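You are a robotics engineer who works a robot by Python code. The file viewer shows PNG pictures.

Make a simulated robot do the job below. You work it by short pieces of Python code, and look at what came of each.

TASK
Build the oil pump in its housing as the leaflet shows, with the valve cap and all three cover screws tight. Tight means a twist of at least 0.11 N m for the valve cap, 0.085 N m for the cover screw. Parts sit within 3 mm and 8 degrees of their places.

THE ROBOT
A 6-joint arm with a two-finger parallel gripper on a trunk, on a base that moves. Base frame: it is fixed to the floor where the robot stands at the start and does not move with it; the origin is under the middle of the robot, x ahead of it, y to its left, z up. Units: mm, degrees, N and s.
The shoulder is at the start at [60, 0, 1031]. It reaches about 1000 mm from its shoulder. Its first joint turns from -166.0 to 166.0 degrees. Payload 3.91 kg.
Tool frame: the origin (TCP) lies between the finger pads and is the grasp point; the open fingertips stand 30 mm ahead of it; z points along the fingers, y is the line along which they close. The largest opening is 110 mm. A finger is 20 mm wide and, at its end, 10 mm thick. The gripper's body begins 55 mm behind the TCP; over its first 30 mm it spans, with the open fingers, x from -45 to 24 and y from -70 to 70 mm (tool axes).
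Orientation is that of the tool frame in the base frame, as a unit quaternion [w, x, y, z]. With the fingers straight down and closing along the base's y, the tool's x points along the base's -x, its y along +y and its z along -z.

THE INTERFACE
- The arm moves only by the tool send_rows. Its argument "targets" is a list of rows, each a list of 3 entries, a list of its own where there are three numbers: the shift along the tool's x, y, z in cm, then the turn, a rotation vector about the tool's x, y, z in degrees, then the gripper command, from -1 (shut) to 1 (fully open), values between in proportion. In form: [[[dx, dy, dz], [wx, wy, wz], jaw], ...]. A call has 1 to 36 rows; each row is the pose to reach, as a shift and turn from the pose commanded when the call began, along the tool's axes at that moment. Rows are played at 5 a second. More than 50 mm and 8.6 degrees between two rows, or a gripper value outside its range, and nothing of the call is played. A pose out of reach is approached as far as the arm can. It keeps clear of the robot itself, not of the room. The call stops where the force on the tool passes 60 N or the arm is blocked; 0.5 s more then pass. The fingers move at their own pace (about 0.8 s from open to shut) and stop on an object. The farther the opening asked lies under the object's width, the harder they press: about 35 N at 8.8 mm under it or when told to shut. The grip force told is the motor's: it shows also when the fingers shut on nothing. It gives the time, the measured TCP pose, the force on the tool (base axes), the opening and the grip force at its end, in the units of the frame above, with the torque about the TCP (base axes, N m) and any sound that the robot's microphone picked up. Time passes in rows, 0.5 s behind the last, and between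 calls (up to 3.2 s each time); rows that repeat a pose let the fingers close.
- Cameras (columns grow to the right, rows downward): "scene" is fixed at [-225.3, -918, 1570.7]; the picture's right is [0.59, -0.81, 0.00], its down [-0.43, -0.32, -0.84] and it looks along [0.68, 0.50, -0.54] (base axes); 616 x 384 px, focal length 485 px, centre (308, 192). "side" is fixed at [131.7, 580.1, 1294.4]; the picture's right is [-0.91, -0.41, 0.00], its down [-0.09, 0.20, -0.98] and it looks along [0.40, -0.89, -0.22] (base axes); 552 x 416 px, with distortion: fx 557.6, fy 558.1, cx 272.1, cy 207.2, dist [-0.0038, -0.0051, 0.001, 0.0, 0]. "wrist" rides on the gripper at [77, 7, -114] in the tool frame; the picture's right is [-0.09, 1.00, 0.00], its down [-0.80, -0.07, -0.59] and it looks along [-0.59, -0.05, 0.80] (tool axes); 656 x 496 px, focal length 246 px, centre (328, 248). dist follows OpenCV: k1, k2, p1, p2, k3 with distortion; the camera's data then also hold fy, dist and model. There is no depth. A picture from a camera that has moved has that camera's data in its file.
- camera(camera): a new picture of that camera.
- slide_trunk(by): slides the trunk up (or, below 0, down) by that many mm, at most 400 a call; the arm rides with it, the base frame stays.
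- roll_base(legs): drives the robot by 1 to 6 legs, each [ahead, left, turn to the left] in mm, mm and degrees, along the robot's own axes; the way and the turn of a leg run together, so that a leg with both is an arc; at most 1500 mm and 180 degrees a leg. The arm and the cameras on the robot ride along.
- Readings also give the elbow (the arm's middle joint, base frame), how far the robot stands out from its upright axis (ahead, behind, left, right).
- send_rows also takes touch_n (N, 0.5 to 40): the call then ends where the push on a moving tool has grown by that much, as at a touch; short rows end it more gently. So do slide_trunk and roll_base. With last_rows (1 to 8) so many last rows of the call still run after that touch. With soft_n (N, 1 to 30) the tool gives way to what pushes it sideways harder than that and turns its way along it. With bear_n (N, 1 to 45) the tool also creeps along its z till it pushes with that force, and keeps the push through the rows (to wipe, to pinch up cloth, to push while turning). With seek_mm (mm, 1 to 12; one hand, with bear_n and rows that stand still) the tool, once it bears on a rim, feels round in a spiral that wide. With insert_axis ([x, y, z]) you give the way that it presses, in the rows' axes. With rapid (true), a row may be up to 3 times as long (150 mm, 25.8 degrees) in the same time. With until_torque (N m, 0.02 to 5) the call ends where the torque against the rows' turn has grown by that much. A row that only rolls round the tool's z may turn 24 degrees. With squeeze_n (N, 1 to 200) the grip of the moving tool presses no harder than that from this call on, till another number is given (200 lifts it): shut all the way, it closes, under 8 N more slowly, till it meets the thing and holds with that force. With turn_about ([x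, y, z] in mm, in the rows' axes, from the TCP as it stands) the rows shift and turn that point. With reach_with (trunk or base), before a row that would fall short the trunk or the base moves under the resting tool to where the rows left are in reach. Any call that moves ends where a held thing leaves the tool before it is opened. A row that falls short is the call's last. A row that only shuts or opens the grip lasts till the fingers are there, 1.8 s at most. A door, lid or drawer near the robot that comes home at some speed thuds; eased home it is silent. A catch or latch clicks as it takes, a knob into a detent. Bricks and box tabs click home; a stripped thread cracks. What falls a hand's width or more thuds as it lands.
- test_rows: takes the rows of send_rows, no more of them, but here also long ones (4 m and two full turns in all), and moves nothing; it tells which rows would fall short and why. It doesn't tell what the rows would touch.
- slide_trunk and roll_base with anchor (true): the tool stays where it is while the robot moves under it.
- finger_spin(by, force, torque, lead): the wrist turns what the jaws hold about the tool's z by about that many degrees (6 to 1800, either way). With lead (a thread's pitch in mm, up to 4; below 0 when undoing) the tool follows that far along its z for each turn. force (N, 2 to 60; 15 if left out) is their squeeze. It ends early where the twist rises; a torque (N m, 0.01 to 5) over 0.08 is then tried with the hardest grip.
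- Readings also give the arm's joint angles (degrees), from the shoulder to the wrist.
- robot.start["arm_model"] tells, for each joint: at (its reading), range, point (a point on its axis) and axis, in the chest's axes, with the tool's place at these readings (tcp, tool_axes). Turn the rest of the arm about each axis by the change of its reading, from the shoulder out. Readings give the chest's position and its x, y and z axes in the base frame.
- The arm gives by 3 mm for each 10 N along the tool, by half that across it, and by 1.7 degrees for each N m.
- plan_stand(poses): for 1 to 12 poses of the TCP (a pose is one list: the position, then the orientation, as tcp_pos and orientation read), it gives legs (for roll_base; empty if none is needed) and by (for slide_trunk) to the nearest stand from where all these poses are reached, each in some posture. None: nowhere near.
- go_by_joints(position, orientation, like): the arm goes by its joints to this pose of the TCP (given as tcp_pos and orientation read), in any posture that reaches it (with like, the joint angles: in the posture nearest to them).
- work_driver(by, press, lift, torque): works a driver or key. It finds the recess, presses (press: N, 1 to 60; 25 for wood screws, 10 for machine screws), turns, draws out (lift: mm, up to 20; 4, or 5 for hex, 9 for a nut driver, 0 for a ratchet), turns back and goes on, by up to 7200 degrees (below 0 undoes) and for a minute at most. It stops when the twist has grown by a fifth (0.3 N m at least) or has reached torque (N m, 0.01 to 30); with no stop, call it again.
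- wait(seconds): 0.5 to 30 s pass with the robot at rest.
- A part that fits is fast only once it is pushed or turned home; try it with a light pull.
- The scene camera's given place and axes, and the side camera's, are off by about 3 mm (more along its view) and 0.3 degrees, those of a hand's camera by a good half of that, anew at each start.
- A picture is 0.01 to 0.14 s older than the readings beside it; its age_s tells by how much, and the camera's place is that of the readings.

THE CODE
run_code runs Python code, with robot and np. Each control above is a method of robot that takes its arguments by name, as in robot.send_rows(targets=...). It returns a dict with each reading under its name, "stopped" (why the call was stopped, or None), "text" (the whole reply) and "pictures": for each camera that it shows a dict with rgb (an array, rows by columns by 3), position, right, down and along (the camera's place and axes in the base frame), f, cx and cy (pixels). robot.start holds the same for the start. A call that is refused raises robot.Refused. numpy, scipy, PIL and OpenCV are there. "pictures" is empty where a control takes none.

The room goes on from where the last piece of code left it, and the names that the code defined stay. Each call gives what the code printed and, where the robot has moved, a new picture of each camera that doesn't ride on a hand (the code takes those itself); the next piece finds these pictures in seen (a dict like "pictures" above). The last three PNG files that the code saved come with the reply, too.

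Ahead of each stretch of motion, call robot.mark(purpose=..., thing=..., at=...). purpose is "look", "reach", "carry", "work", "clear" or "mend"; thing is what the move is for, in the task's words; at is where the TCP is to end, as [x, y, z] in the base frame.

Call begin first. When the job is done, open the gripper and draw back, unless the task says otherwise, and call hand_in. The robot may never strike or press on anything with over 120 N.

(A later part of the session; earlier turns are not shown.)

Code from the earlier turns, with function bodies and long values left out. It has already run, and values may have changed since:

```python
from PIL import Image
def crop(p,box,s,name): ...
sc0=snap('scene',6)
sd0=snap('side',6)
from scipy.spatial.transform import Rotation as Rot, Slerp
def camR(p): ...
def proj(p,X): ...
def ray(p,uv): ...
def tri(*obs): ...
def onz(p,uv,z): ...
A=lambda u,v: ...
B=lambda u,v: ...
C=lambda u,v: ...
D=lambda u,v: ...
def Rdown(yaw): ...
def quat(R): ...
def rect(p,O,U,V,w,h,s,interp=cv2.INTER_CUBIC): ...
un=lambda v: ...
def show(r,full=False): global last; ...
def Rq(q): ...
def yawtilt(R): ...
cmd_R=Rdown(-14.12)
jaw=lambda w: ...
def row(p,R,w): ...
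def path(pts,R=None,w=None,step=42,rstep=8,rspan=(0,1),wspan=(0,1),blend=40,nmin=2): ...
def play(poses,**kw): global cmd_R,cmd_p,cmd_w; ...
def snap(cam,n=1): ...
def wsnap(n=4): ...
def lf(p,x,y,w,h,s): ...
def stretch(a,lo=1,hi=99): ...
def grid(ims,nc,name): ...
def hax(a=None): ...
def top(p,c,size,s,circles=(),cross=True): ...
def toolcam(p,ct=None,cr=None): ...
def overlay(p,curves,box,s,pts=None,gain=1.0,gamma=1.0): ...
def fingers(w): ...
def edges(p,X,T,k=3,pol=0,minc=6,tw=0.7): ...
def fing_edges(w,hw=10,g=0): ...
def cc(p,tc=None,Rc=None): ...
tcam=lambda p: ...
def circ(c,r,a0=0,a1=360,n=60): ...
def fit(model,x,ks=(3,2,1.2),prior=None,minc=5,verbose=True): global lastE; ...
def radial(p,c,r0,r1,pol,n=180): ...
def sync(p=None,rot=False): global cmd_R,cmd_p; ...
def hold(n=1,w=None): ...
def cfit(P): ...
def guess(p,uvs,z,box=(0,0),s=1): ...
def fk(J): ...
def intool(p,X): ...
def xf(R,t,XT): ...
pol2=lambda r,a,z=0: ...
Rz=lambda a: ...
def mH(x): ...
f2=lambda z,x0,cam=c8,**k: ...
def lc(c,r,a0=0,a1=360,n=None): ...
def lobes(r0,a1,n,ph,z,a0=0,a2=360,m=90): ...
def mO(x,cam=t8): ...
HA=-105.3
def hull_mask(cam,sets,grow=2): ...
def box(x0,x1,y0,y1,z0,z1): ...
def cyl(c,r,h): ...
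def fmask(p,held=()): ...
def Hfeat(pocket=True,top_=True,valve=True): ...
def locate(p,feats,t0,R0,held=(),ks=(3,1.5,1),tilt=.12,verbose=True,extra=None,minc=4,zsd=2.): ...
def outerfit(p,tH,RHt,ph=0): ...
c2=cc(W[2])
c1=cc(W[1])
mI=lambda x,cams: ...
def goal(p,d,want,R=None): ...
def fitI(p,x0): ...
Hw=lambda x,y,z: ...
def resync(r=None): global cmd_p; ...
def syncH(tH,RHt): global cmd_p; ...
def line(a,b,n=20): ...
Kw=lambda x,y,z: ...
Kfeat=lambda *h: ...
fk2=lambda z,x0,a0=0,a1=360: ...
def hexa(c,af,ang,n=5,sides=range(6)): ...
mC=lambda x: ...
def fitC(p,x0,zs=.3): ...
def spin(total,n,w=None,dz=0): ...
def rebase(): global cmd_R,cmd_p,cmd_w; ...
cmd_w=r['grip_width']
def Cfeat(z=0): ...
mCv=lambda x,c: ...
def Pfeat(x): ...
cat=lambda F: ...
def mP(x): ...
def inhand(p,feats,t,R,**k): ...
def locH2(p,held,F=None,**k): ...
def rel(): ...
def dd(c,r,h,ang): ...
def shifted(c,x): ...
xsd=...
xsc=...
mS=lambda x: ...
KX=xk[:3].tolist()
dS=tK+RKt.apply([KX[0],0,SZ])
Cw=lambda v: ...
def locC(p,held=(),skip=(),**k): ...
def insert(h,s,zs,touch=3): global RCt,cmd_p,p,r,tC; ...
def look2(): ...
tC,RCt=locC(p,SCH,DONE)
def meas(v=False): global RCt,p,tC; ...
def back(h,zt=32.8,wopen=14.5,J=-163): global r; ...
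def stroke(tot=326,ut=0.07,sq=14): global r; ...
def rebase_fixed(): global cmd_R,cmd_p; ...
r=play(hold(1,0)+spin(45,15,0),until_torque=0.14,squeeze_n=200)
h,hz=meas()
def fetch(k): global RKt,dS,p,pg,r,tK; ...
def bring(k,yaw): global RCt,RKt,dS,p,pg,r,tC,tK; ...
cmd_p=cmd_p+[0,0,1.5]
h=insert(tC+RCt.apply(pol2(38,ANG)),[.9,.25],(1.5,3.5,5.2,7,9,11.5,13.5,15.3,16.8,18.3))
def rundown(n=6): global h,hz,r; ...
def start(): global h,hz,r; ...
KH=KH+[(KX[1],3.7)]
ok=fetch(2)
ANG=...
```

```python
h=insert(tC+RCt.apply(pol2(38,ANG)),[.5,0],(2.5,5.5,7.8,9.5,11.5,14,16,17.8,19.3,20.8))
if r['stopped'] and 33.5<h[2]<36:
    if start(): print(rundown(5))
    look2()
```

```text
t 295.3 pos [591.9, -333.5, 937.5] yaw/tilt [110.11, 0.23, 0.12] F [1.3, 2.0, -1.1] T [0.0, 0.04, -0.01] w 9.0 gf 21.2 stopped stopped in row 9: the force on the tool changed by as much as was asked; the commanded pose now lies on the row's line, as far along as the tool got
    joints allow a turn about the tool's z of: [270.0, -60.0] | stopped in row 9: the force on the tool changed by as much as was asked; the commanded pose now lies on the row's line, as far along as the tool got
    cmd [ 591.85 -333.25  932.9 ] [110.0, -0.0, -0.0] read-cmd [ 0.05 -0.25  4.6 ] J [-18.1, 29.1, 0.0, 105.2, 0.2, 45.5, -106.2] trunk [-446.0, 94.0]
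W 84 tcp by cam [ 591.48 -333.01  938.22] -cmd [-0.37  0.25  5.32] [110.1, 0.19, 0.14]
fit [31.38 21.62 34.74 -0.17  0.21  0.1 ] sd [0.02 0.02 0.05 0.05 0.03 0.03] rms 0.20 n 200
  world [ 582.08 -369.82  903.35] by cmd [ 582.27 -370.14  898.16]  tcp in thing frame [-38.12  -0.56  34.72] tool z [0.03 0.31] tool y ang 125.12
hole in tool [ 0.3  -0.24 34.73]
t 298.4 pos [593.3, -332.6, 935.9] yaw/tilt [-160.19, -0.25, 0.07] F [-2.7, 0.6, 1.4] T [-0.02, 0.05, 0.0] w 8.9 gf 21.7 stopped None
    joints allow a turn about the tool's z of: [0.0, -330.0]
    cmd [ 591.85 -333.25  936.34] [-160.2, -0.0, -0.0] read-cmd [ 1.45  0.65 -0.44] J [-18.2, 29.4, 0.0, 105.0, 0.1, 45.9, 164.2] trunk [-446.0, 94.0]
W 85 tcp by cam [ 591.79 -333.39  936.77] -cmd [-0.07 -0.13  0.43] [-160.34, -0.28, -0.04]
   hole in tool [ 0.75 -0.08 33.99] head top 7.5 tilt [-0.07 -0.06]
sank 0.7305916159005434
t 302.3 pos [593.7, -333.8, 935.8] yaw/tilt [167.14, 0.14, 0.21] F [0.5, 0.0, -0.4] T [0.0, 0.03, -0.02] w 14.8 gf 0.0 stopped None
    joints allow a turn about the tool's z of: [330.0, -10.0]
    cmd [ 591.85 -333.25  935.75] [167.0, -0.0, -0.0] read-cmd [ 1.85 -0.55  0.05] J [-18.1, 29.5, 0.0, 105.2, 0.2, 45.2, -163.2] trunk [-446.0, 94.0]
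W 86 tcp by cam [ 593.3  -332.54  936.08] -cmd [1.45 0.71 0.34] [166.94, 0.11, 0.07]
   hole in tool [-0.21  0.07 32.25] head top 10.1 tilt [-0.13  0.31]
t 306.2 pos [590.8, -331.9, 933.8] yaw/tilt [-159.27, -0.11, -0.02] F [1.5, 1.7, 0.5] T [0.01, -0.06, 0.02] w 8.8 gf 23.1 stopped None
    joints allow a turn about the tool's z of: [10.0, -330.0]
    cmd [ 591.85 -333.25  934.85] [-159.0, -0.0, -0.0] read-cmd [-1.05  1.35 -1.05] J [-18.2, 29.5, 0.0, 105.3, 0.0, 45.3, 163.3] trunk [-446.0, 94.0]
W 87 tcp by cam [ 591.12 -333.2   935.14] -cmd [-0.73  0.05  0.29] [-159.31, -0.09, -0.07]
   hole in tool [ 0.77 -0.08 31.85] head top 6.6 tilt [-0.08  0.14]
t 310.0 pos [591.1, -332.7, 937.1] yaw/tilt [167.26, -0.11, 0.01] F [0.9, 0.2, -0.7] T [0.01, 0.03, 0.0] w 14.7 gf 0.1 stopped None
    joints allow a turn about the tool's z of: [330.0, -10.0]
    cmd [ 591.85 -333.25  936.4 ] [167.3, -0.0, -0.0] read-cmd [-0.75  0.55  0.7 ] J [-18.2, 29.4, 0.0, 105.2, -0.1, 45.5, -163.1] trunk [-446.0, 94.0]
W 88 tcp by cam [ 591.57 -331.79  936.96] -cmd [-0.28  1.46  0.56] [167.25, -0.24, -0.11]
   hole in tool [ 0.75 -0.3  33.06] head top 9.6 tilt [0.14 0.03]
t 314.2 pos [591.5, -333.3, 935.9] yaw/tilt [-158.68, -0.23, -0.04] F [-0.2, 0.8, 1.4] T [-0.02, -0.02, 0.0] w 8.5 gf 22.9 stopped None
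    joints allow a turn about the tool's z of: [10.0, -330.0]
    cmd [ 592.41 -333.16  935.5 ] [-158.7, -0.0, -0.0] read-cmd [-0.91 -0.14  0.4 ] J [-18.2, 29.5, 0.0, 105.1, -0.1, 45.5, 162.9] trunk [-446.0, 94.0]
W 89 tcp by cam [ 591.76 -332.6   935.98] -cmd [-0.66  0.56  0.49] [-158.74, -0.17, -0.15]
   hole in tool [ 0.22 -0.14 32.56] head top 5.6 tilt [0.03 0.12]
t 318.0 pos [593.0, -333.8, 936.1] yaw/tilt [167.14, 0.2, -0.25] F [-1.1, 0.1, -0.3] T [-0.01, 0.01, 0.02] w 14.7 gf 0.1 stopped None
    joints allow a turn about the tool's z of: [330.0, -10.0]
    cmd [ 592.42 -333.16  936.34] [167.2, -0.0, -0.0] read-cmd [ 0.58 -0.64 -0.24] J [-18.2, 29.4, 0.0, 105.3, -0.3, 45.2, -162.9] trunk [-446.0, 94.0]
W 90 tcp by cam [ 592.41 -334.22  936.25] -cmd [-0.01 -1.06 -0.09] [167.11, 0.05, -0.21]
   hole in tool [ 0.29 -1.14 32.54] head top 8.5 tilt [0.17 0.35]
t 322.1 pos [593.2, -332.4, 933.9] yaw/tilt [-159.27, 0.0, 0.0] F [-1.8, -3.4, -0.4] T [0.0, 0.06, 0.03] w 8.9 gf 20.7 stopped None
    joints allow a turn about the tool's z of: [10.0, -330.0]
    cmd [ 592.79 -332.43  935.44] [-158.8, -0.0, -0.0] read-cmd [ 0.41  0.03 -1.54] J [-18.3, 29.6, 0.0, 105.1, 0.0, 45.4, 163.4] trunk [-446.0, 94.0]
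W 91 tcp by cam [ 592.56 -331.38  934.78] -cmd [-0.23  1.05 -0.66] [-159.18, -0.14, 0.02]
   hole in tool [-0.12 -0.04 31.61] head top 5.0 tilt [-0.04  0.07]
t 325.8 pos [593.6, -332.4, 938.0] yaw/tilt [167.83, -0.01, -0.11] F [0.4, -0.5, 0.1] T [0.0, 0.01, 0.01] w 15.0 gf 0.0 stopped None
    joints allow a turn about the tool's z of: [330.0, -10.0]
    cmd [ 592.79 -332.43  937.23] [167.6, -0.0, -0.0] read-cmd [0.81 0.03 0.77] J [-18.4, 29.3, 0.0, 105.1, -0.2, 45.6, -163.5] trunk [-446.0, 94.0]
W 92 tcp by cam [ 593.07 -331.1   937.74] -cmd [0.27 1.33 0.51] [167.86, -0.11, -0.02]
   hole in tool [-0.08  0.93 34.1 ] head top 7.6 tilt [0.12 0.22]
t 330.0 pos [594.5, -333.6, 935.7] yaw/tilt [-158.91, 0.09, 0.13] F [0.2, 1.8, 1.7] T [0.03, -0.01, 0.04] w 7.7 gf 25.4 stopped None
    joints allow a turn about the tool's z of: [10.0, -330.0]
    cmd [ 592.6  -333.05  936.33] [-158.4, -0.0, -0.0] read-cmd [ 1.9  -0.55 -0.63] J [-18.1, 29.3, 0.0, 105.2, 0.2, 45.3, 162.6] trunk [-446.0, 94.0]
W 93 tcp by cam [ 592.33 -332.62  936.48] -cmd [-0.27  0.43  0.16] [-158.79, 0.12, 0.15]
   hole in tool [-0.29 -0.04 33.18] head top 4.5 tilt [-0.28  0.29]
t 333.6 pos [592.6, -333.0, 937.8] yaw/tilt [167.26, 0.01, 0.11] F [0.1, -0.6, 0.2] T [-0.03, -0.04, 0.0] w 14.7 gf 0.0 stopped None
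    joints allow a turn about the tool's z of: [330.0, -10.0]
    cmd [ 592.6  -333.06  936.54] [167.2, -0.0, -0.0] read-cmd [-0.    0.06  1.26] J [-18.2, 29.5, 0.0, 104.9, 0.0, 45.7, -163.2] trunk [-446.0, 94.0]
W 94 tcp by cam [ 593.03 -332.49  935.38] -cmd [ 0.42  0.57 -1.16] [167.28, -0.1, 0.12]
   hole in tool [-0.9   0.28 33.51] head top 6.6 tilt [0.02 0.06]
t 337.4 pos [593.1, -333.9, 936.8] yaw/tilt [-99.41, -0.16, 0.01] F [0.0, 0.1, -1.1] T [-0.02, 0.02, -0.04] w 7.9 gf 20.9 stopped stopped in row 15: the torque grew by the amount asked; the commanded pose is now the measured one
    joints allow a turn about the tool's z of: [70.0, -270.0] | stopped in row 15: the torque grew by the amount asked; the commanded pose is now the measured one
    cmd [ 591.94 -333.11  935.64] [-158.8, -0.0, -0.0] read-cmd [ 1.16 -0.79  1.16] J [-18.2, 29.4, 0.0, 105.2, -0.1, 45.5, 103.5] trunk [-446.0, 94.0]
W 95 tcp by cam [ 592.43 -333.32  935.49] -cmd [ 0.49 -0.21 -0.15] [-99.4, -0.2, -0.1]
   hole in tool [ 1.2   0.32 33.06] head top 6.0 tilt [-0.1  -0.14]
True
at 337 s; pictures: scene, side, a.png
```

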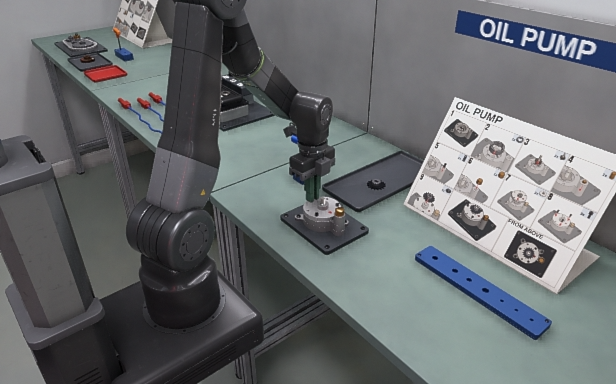

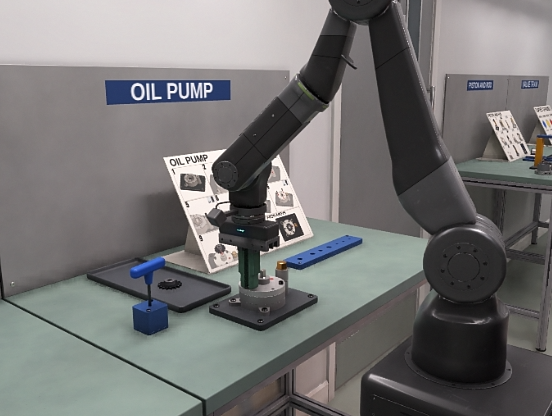

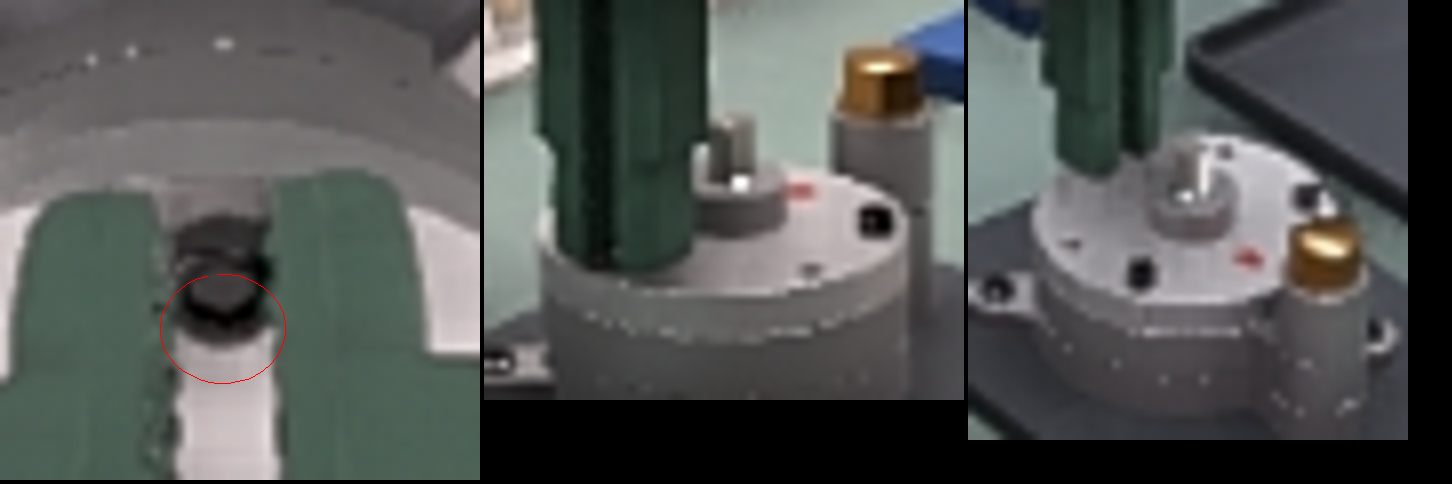

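```python
sdc=shifted(sd0,xsd); scc=shifted(sc0,xsc)
def capsule(cam,c,ang,L,r_):
    ax=pol2(1,ang); out=[]
    v=un(np.asarray(c)-cam['position']); s=un(np.cross(ax,v))
    for sg in(-1,1): out.append(line(c-ax*(L-r_-3)+s*sg*r_,c-ax*14+s*sg*r_,8)); out.append(line(c+ax*14+s*sg*r_,c+ax*(L-r_-3)+s*sg*r_,8))
    for sg in(-1,1):
        e=c+sg*ax*(L-r_); v=un(e-cam['position']); s=un(np.cross(ax,v)); u=un(np.cross(v,s))*sg; a=np.radians(np.linspace(-60,60,9))[:,None]
        out.append((e+r_*(np.cos(a)*u+np.sin(a)*s),-np.sin(a)*u+np.cos(a)*s))
    return cat(out)
mT=lambda x:[(c_,*capsule(c_,x[:3],x[3],x[4],x[5]),0) for c_ in (c1,c2,sdc,scc)]
e1=tri((c2,np.array([428,105.])),(c1,np.array([343,260.])),(scc,C(328,165)[1]));e2=tri((c2,np.array([493,87.])),(c1,np.array([373,254.5])),(scc,C(192,108)[1])); print(e1,e2)
dv=e1[0]-e2[0]
xt=fit(mT,[*(e1[0]+e2[0])/2,np.degrees(np.arctan2(dv[1],dv[0])),np.linalg.norm(dv)/2+9,9],ks=(3,2,1.2))
grid([overlay(m[0],[m[1]],b,s_) for m,b,s_ in zip(mT(xt),[(325,210,395,275),(395,55,510,125),(120,250,190,340),(275,128,335,190)],[8,5.5,6,8])],2,'a.png')
Image.fromarray(top(c2,[xt[0],xt[1],893],80,8)).save('b.png')
```

```text
(array([ 726.78, -231.76,  968.  ]), [[0.3, -0.1], [-0.1, 0.1], [0.0, 0.1]]) (array([ 730.66, -172.04,  971.27]), [[-1.6, -1.2], [1.0, 0.1], [0.4, -0.2]])
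fit [ 729.46 -201.68  968.29  -97.08   40.49    9.89] sd [0.08 0.09 0.11 0.13 0.09 0.06] rms 0.29 n 185
at 337 s; pictures: a.png, b.png
```

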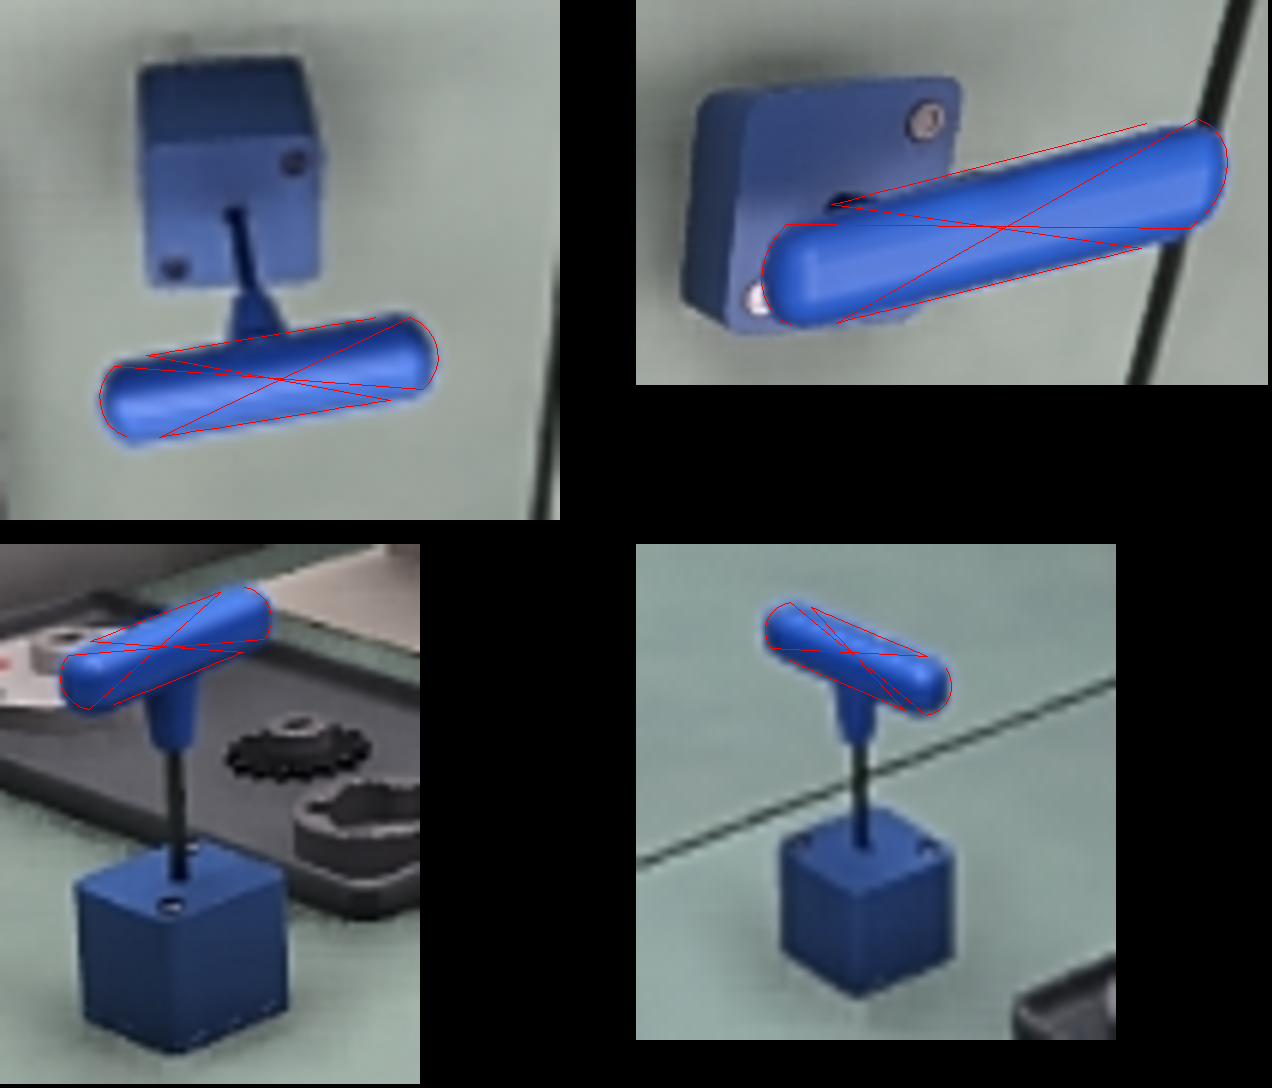

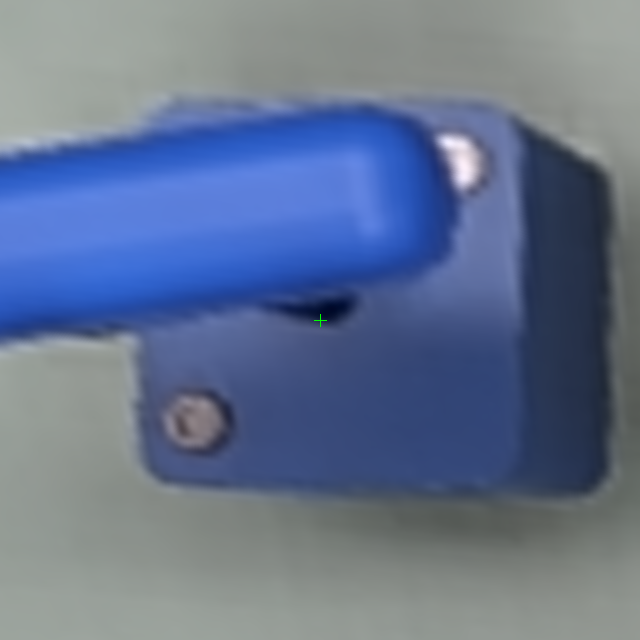

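```python
def rod(cam,a,b,r0,r1=None,n=12):
    r1=r0 if r1 is None else r1; a=np.asarray(a,float); b=np.asarray(b,float); s=un(np.cross(b-a,a-cam['position']))
    return cat([line(a+s*g*r0,b+s*g*r1,n) for g in(-1,1)])
def mB(x):
    P=lambda z:np.array([x[0]+np.radians(x[2])*(z-893),x[1]+np.radians(x[3])*(z-893),z])
    return [(c_,*cat([rod(c_,P(897),P(929),x[4],n=20),rod(c_,P(936),P(953),x[5],x[6]),capsule(c_,P(x[7]),-97.1,40.5,9.9)]),0) for c_ in (sdc,scc)]
xbl=fit(mB,[732,-203,-2,1,2.6,6.5,8.2,968.3],ks=(1.5,1.2))
grid([overlay(m[0],[],b,s_,pts=proj(m[0],m[1])) for m,b,s_ in zip(mB(xbl),[(120,250,190,340),(275,128,335,190)],[7,10])],2,'b.png')
robot.mark(purpose='clear',thing='cover screw',at=(cmd_p+[0,0,45]).tolist())
r=play(hold(1,14.5))
robot.mark(purpose='reach',thing='hex key',at=[730,-202,945])
r=play(path([cmd_p+[0,0,85],[729.3,-201.6,1040],[729.3,-201.6,1018]],R=-97.1,w=36,step=40,blend=45,wspan=(.15,1)))
p=wsnap(6); crop(p,(228,60,428,290),4.5,'a.png')
```

```text
fit [ 730.28 -202.43   -0.7     1.27    2.6     5.19    7.78  967.59] sd [0.14 0.15 0.18 0.19 0.07 0.18 0.16 0.12] rms 0.19 n 220
t 338.3 pos [592.5, -333.5, 937.8] yaw/tilt [-99.33, -0.16, 0.01] F [-0.7, 0.0, 0.4] T [0.01, -0.02, 0.01] w 14.9 gf 0.1 stopped None
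    mean force: [-0.5, -0.82, 0.12] | joints allow a turn about the tool's z of: [70.0, -270.0]
    cmd [ 591.42 -334.11  935.75] [-99.4, -0.2, -0.1] read-cmd [1.08 0.61 2.05] J [-18.2, 29.4, 0.0, 105.1, -0.1, 45.6, 103.5] trunk [-446.0, 94.0]
t 340.8 pos [729.5, -201.0, 1018.7] yaw/tilt [-96.65, 0.16, -0.01] F [0.6, 0.5, -0.3] T [0.02, 0.0, -0.01] w 35.8 gf 0.3 stopped None
    joints allow a turn about the tool's z of: [50.0, -280.0]
    cmd [ 729.3 -201.6 1018. ] [-97.1, 0.0, 0.0] read-cmd [0.2 0.6 0.7] J [-31.2, 36.8, 0.0, 75.1, -0.1, 68.0, 113.9] trunk [-446.0, 94.0]
W 96 tcp by cam [ 729.49 -202.4  1018.  ] -cmd [ 0.19 -0.8   0.  ] [-96.85, 0.07, -0.24]
at 341 s; pictures: scene, side, b.png, a.png
```

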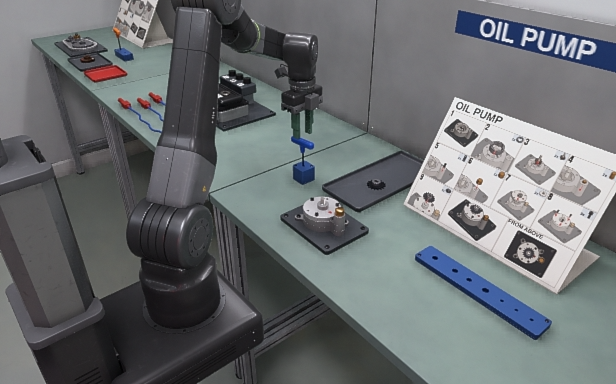

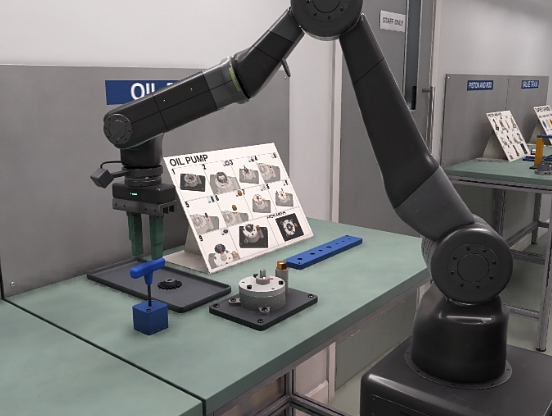

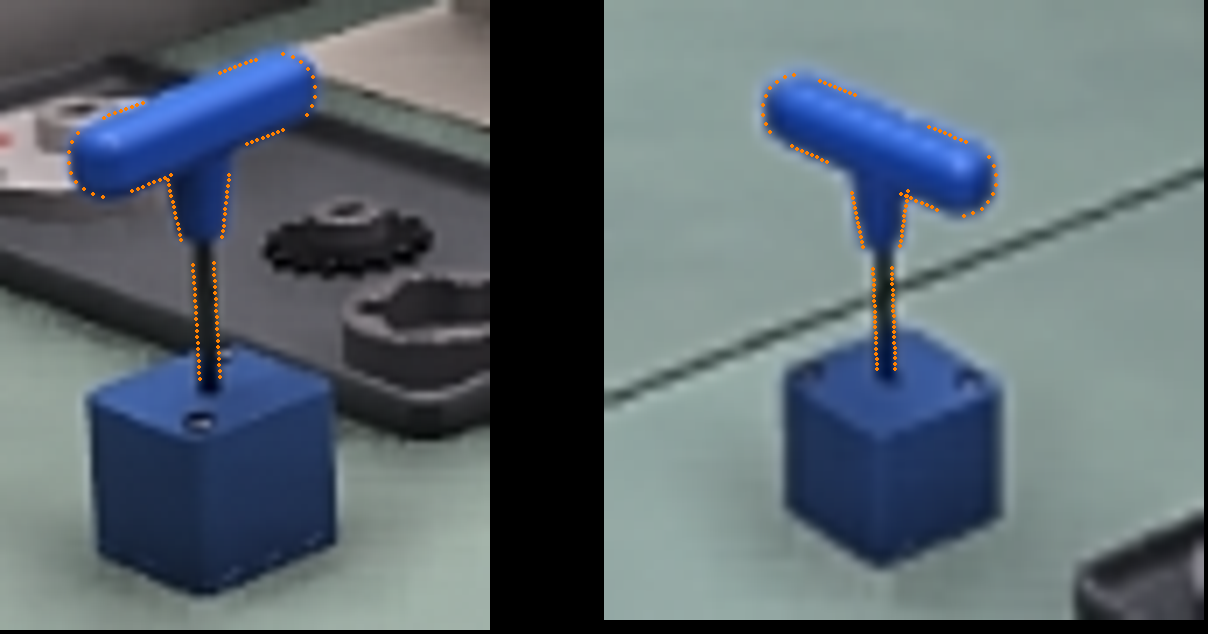

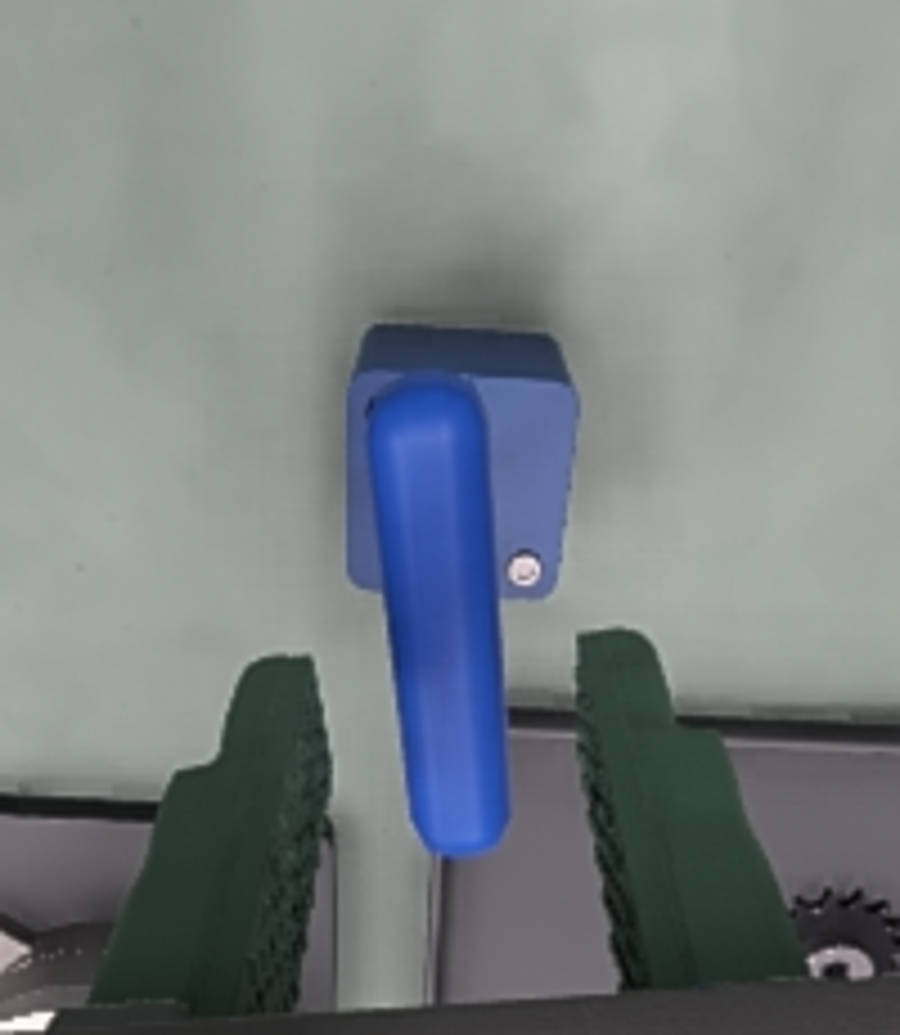

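```python
def rbox(cam,c,R,L,w,hh=9.5,rho=6.5,xr=(-28,28),far=True):
    out=[]; o=R.inv().apply(cam['position']-c)
    def edge(a,b,outw,n):
        a=np.array(a,float);b=np.array(b,float); s=un(np.cross(b-a,a-o)); s=s*np.sign(s@outw); out.append(line(a+s*rho,b+s*rho,n))
    for g in(-1,1): edge([xr[0],g*(w-rho),hh-rho],[xr[1],g*(w-rho),hh-rho],np.array([0,g,0]),24)
    edge([L-rho,-2,-(hh-rho)],[L-rho,2,-(hh-rho)],np.array([1,0,0]),6)
    if far: edge([-L+rho,-2,hh-rho],[-L+rho,2,hh-rho],np.array([-1,0,0]),6)
    return xf(R,c,cat(out))
c96=cc(p)
mT2=lambda x:[(c96,*rbox(c96,np.array([x[0],x[1],968.]),Rz(x[2])*Rot.from_euler('y',1.2,degrees=True),x[3],x[4]),0)]
xt2=fit(mT2,[729.4,-201.5,82.9,40,9],ks=(3,1.5,1.2),minc=3)
def Bfeat(a=24): return [line([-17,a,0],[17,a,0]),line([-17,-a,0],[17,-a,0]),line([a,-17,0],[a,17,0]),line([-a,-17,0],[-a,17,0])]
Bf=lambda a:[line([-17,a,0],[17,a,0]),line([-17,-a,0],[17,-a,0]),line([a,12,0],[a,18,0],8),line([-a,4,0],[-a,18,0],10)]
mBk=lambda x:[(c96,*xf(Rz(x[2]),[x[0],x[1],893],cat(Bf(x[3]))),0)]
xbk=fit(mBk,[731.5,-203.3,HA,24],ks=(3,1.5,1.2))
print(intool(p,[xt2[0],xt2[1],968]),intool(p,[xbk[0],xbk[1],893]))
Image.fromarray(overlay(c96,[],(290,120,370,260),7,pts=proj(c96,np.r_[mT2(xt2)[0][1],mBk(xbk)[0][1]]))).save('a.png')
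```

```text
fit [ 729.09 -201.62   82.58   39.79    8.7 ] sd [0.03 0.06 0.1  0.06 0.03] rms 0.16 n 60
fit [ 731.2  -204.17 -105.03   24.01] sd [0.05 0.08 0.23 0.04] rms 0.16 n 58
[ 0.94 -0.58 50.  ] [ -1.04   1.7  125.01]
at 341 s; pictures: a.png
```

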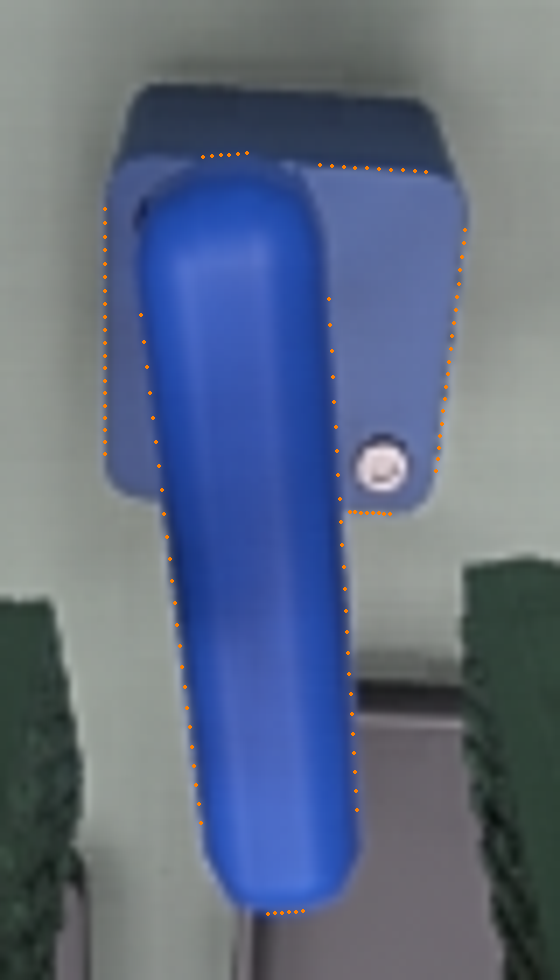

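```python
B0=np.array([731.2,-203.7,893.]); RB=Rz(-105.1)
def tilted(yaw,tx,ty):
    return Rot.from_rotvec([np.radians(ty),-np.radians(tx),0])*Rdown(yaw)
Rk=tilted(-97.5,1.0,-1.3); print(yawtilt(Rk))
dT=intool(p,[xt2[0],xt2[1],968])
tgt=goal(p,dT,[0,0,-28],Rk); mid=goal(p,dT,[0,0,35],Rk); print(tgt)
r=play(path([mid,tgt],R=Rk,w=28,step=18,blend=8,rspan=(0,.3)))
p=wsnap(6)
def fitT(p,x0):
    t=tcam(p)
    m=lambda x:[(t,*rbox(t,np.array([x[0],x[1],x[2]]),Rz(x[3])*Rot.from_euler('x',180,degrees=True),39.79,8.7,xr=(8,30),far=False),0)]
    return fit(m,x0,ks=(3,1.5,1.2),minc=3,prior=lambda x:[(x[2]-x0[2])/.1])
tB,RBt=locate(p,Bfeat(),B0,RB,held=[box(-40,39,-9,9,-37,-20)],zsd=.6); print('hole',tB); E1=lastE
xT=fitT(p,np.array([0,0,tB[2]-75,0.]))
Image.fromarray(overlay(tcam(p),[lc(tB,3.6)[0]],(260,130,400,300),6,pts=np.r_[E1,lastE],gamma=.8)).save('a.png')
```

```text
[-97.51, 1.0, -1.3]
[ 729.39 -201.45  940.01]
t 342.3 pos [729.7, -199.3, 940.5] yaw/tilt [-97.31, 0.89, -1.35] F [0.0, 0.2, -0.7] T [-0.01, -0.02, 0.02] w 27.9 gf 0.1 stopped None
    joints allow a turn about the tool's z of: [50.0, -280.0]
    cmd [ 729.39 -201.45  940.01] [-97.51, 1.0, -1.3] read-cmd [0.31 2.15 0.49] J [-32.0, 42.6, 0.0, 80.1, -1.9, 56.8, 116.2] trunk [-446.0, 94.0]
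W 97 tcp by cam [ 729.59 -199.35  940.21] -cmd [0.2 2.1 0.2] [-97.35, 0.89, -1.46]
fit [-2.38  1.36 47.02  0.01 -0.02 -0.09] sd [0.13 0.08 0.34 0.12 0.12 0.15] rms 0.16 n 32
  world [ 731.37 -203.08  893.29] by cmd [ 731.25 -205.06  893.08]  tcp in thing frame [-3.12 -2.68 46.92] tool z [1.15 1.23] tool y ang -82.14
hole [-2.38  1.36 47.02]
fit [148.75   0.15 -27.98  -0.19] sd [0.  0.  0.1 0. ] rms 0.00 n 1
at 342 s; pictures: scene, side, a.png
```

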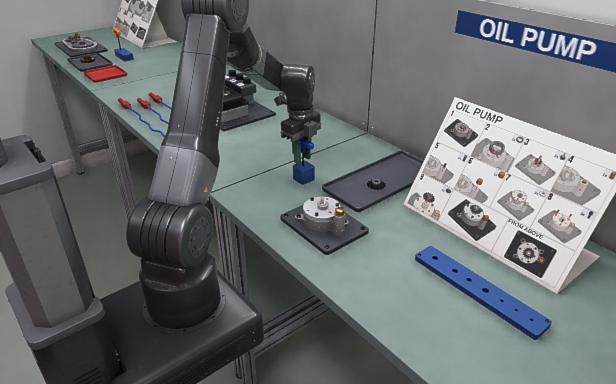

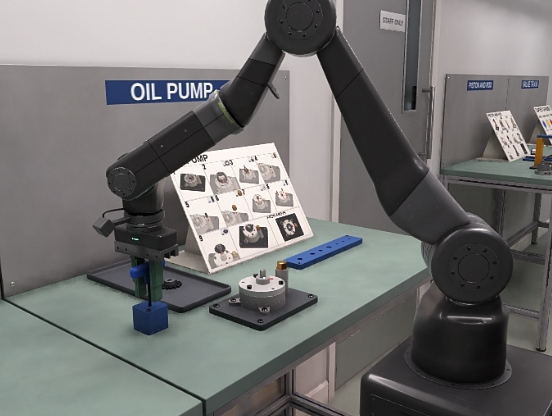

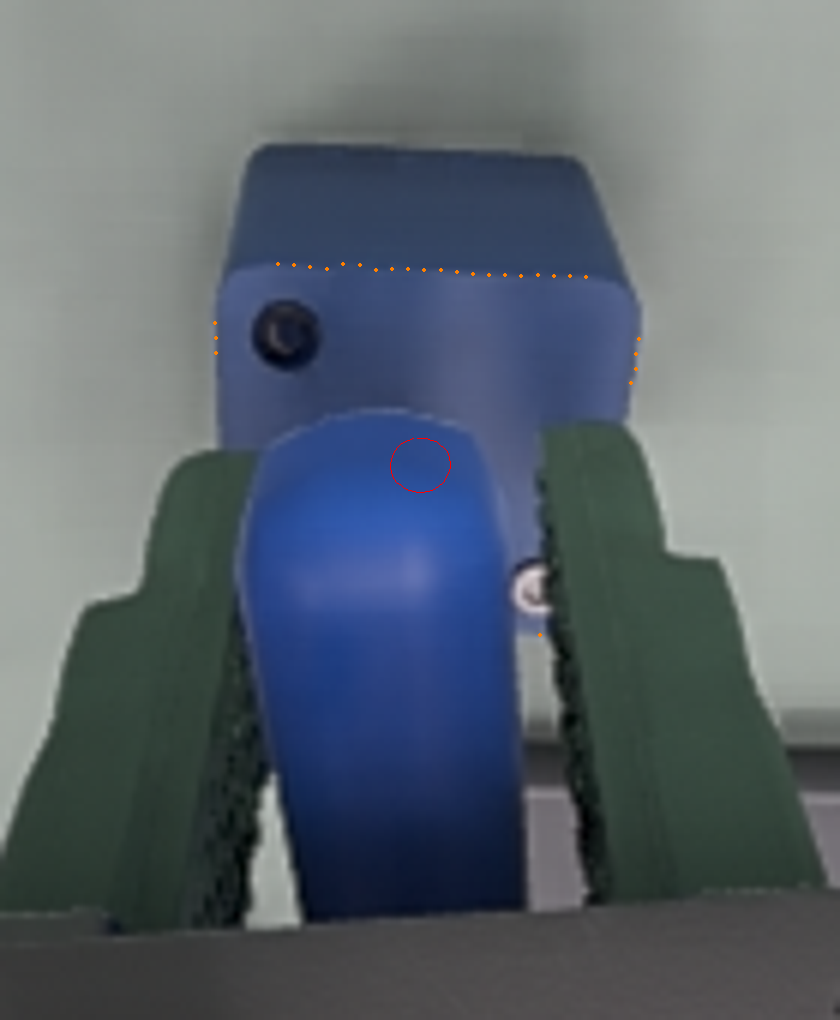

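```python
xT=fitT(p,np.array([-2.2,0.4,-28,0.]))
a=cmd_p+cmd_R.apply([-1.8,.6,0])
r=play([(a,cmd_R,cmd_w),(a,cmd_R,0)],squeeze_n=200)
p=wsnap(6)
tB,RBt=locate(p,Bfeat(),B0,RB,held=[box(-40,39,-9,9,-37,-20)],zsd=.6); print('hole',tB); E1=lastE
xT=fitT(p,np.array([-.3,0,-28,0.])); pkey=p; key_pose=(cmd_p.copy(),cmd_R)
Image.fromarray(overlay(tcam(p),[lc(tB,3.6)[0]],(260,130,400,300),5,pts=np.r_[E1,lastE],gamma=.8)).save('a.png')
```

```text
fit [ -1.81   0.84 -28.24  -1.04] sd [0.07 0.07 0.09 0.2 ] rms 0.33 n 52
t 343.4 pos [729.6, -202.4, 940.6] yaw/tilt [-97.31, 1.05, -1.37] F [1.0, -0.9, -0.9] T [-0.02, -0.06, 0.0] w 17.4 gf 35.3 stopped None
    joints allow a turn about the tool's z of: [50.0, -280.0]
    cmd [ 729.75 -203.31  940.06] [-97.51, 1.0, -1.3] read-cmd [-0.15  0.91  0.54] J [-31.7, 42.5, 0.0, 80.2, -1.9, 56.6, 116.0] trunk [-446.0, 94.0]
W 98 tcp by cam [ 729.61 -200.18  940.58] -cmd [-0.13  3.13  0.52] [-97.33, 1.05, -1.32]
fit [-0.8   0.24 47.09  0.01  0.01 -0.07] sd [0.12 0.06 0.31 0.12 0.12 0.15] rms 0.14 n 38
  world [ 730.61 -202.09  893.52] by cmd [ 730.7  -205.21  893.  ]  tcp in thing frame [-1.58 -1.45 47.05] tool z [1.   1.34] tool y ang -82.14
hole [-0.8   0.24 47.09]
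fit [  0.03   0.61 -28.09  -1.42] sd [0.07 0.08 0.1  0.22] rms 0.31 n 43
at 343 s; pictures: scene, side, a.png
```

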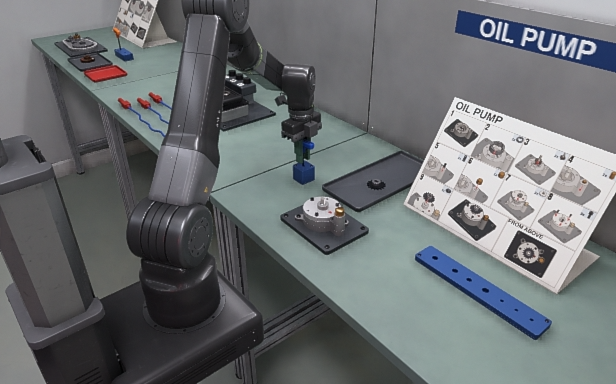

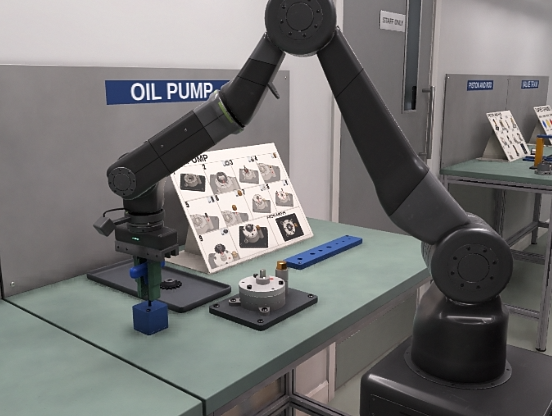

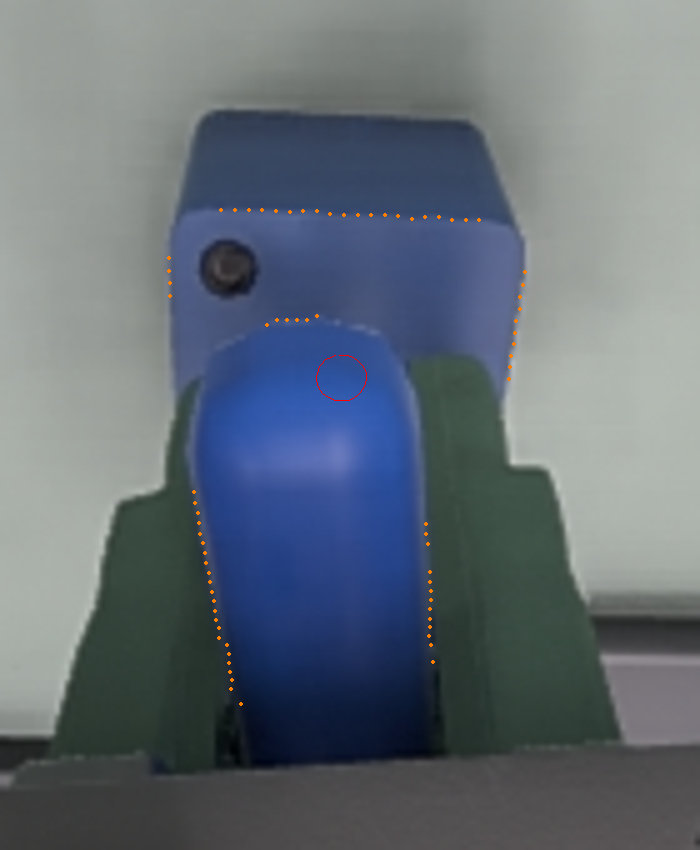

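```python
cmd_p=cmd_p+[0,1.2,0]
ANG=180; DONE=(60,180,300)
robot.mark(purpose='carry',thing='hex key',at=Cw(pol2(38,ANG,92)).tolist())
up=cmd_p+cmd_R.apply([0,0,-78]); tgt=Cw(pol2(38,ANG,101))
r=play(path([up,tgt+[0,0,14],tgt],R=-15.3,step=30,blend=30,rspan=(.2,.97)))
p=wsnap(6); KEYH=[box(-40,39,-9,9,-38,-18),cyl([0,0,30],3.5,58)]
tC,RCt=locC(p,KEYH,DONE); print('head in tool',tC+RCt.apply(pol2(38,ANG,6)))
Image.fromarray(overlay(tcam(p),[],(250,100,400,250),7,gamma=.8)).save('a.png')
sd=snap('side',4); sc=snap('scene',4); grid([overlay(sd,[],(222,225,302,305),8),overlay(sc,[],(285,150,360,230),8)],2,'c.png')
```

```text
t 347.2 pos [592.3, -333.2, 1003.5] yaw/tilt [-15.4, 0.11, -0.02] F [0.3, -0.6, -1.1] T [-0.01, -0.02, 0.0] w 17.3 gf 34.8 stopped None
    joints allow a turn about the tool's z of: [150.0, -190.0]
    cmd [ 591.87 -332.9  1003.7 ] [-15.3, 0.0, -0.0] read-cmd [ 0.43 -0.3  -0.2 ] J [-18.2, 21.9, 0.0, 101.3, 0.0, 56.7, 19.4] trunk [-446.0, 94.0]
W 99 tcp by cam [ 591.79 -332.79 1003.81] -cmd [-0.08  0.11  0.11] [-15.36, 0.1, 0.03]
fit [ -0.12 -37.23 100.42   0.07   0.23   0.03] sd [0.03 0.04 0.11 0.05 0.05 0.04] rms 0.17 n 161
  world [ 582.22 -368.67  903.36] by cmd [ 582.16 -368.84  903.28]  tcp in thing frame [-37.53   0.03 100.3 ] tool z [0.17 0.02] tool y ang -0.28
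head in tool [ 0.06  0.75 94.3 ]
at 347 s; pictures: scene, side, a.png, c.png
```

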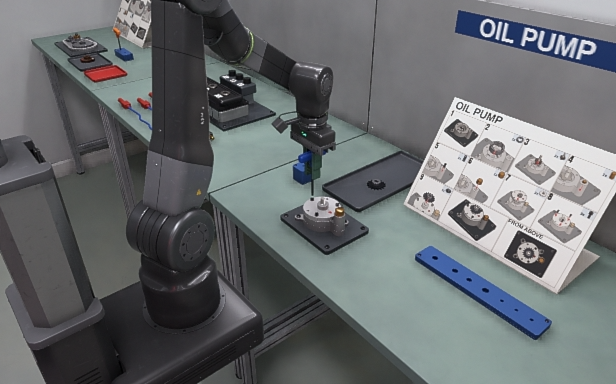

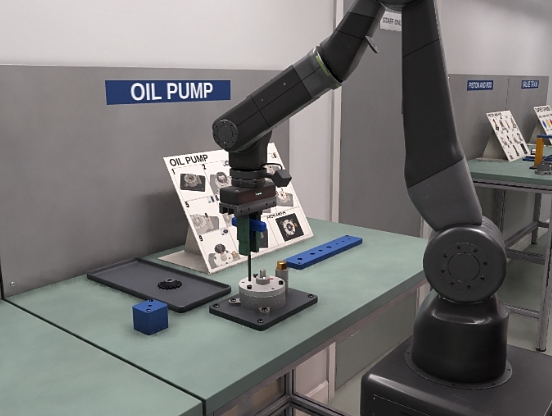

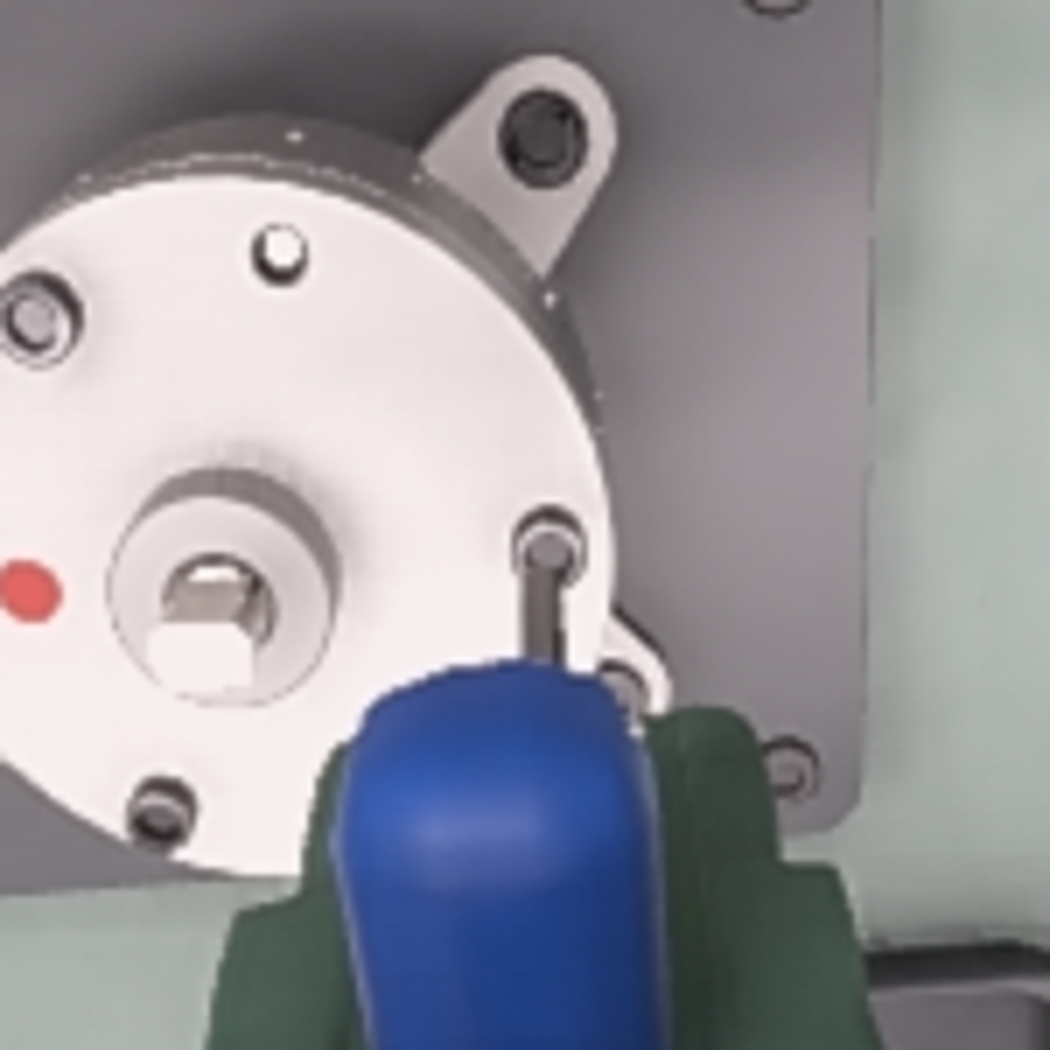

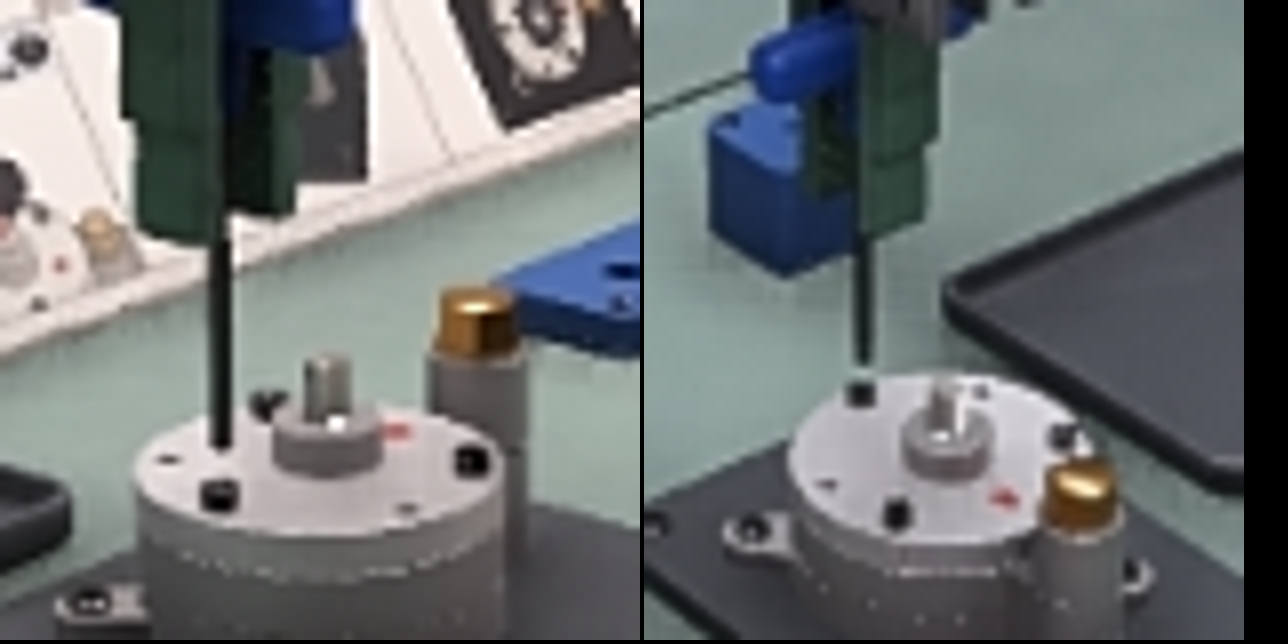

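```python
TIP=np.array([.1,0,83.6])
tgt=goal(p,tC+RCt.apply(pol2(38,ANG,6)),TIP+[0,0,4.5])
r=play(path([tgt],step=5))
p=wsnap(4); tC,RCt=locC(p,KEYH,DONE,verbose=False); hh=tC+RCt.apply(pol2(38,ANG,6)); print('head in tool',hh); p0=p
def keylook():
    global p,tC,RCt,hh
    p=wsnap(4); tC,RCt=locC(p,KEYH,DONE,verbose=False); hh=tC+RCt.apply(pol2(38,ANG,6)); print('head in tool',hh); rebase_fixed()
    sd=snap('side',4); sc=snap('scene',4); grid([overlay(tcam(p),[],(298,150,358,210),8,gamma=.8),overlay(sd,[],(232,245,292,305),8),overlay(sc,[],(295,170,350,230),8)],3,'a.png')
if np.abs(hh[:2]).max()<1.3:
    robot.mark(purpose='work',thing='cover screw',at=Cw(pol2(38,ANG,86.5)).tolist())
    r=robot.work_driver(by=180,press=10,lift=5,torque=0.17); show(r); print(r['joint angles'])
    keylook()
```

```text
t 348.0 pos [593.3, -335.1, 998.5] yaw/tilt [-15.4, 0.13, 0.1] F [-0.4, 0.3, -0.9] T [0.01, 0.02, 0.02] w 17.3 gf 34.9 stopped None
    joints allow a turn about the tool's z of: [150.0, -190.0]
    cmd [ 592.27 -332.14  997.5 ] [-15.3, 0.0, -0.0] read-cmd [ 1.03 -2.96  1.  ] J [-18.2, 22.5, 0.0, 101.7, 0.0, 55.6, 19.5] trunk [-446.0, 94.0]
W 100 tcp by cam [ 591.54 -333.1   997.51] -cmd [-0.73 -0.96  0.01] [-15.45, 0.2, -0.12]
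head in tool [ 0.59  0.21 88.06]
t 367.5 pos [592.8, -333.4, 992.8] yaw/tilt [62.93, -0.18, 0.29] F [-0.8, -0.6, 1.6] T [0.02, 0.07, 0.05] w 17.3 gf 35.1 stopped the twist has grown
    turned: 4.0 | stopped: the twist has grown
[-18.0, 23.3, 0.0, 101.7, 0.4, 55.2, -59.2]
W 101 tcp by cam [ 592.21 -333.49  990.7 ] -cmd [-0.06 -1.35 -6.8 ] [62.92, -0.24, 0.32]
head in tool [ 0.14 -0.22 82.6 ]
at 368 s; pictures: scene, side, a.png
```

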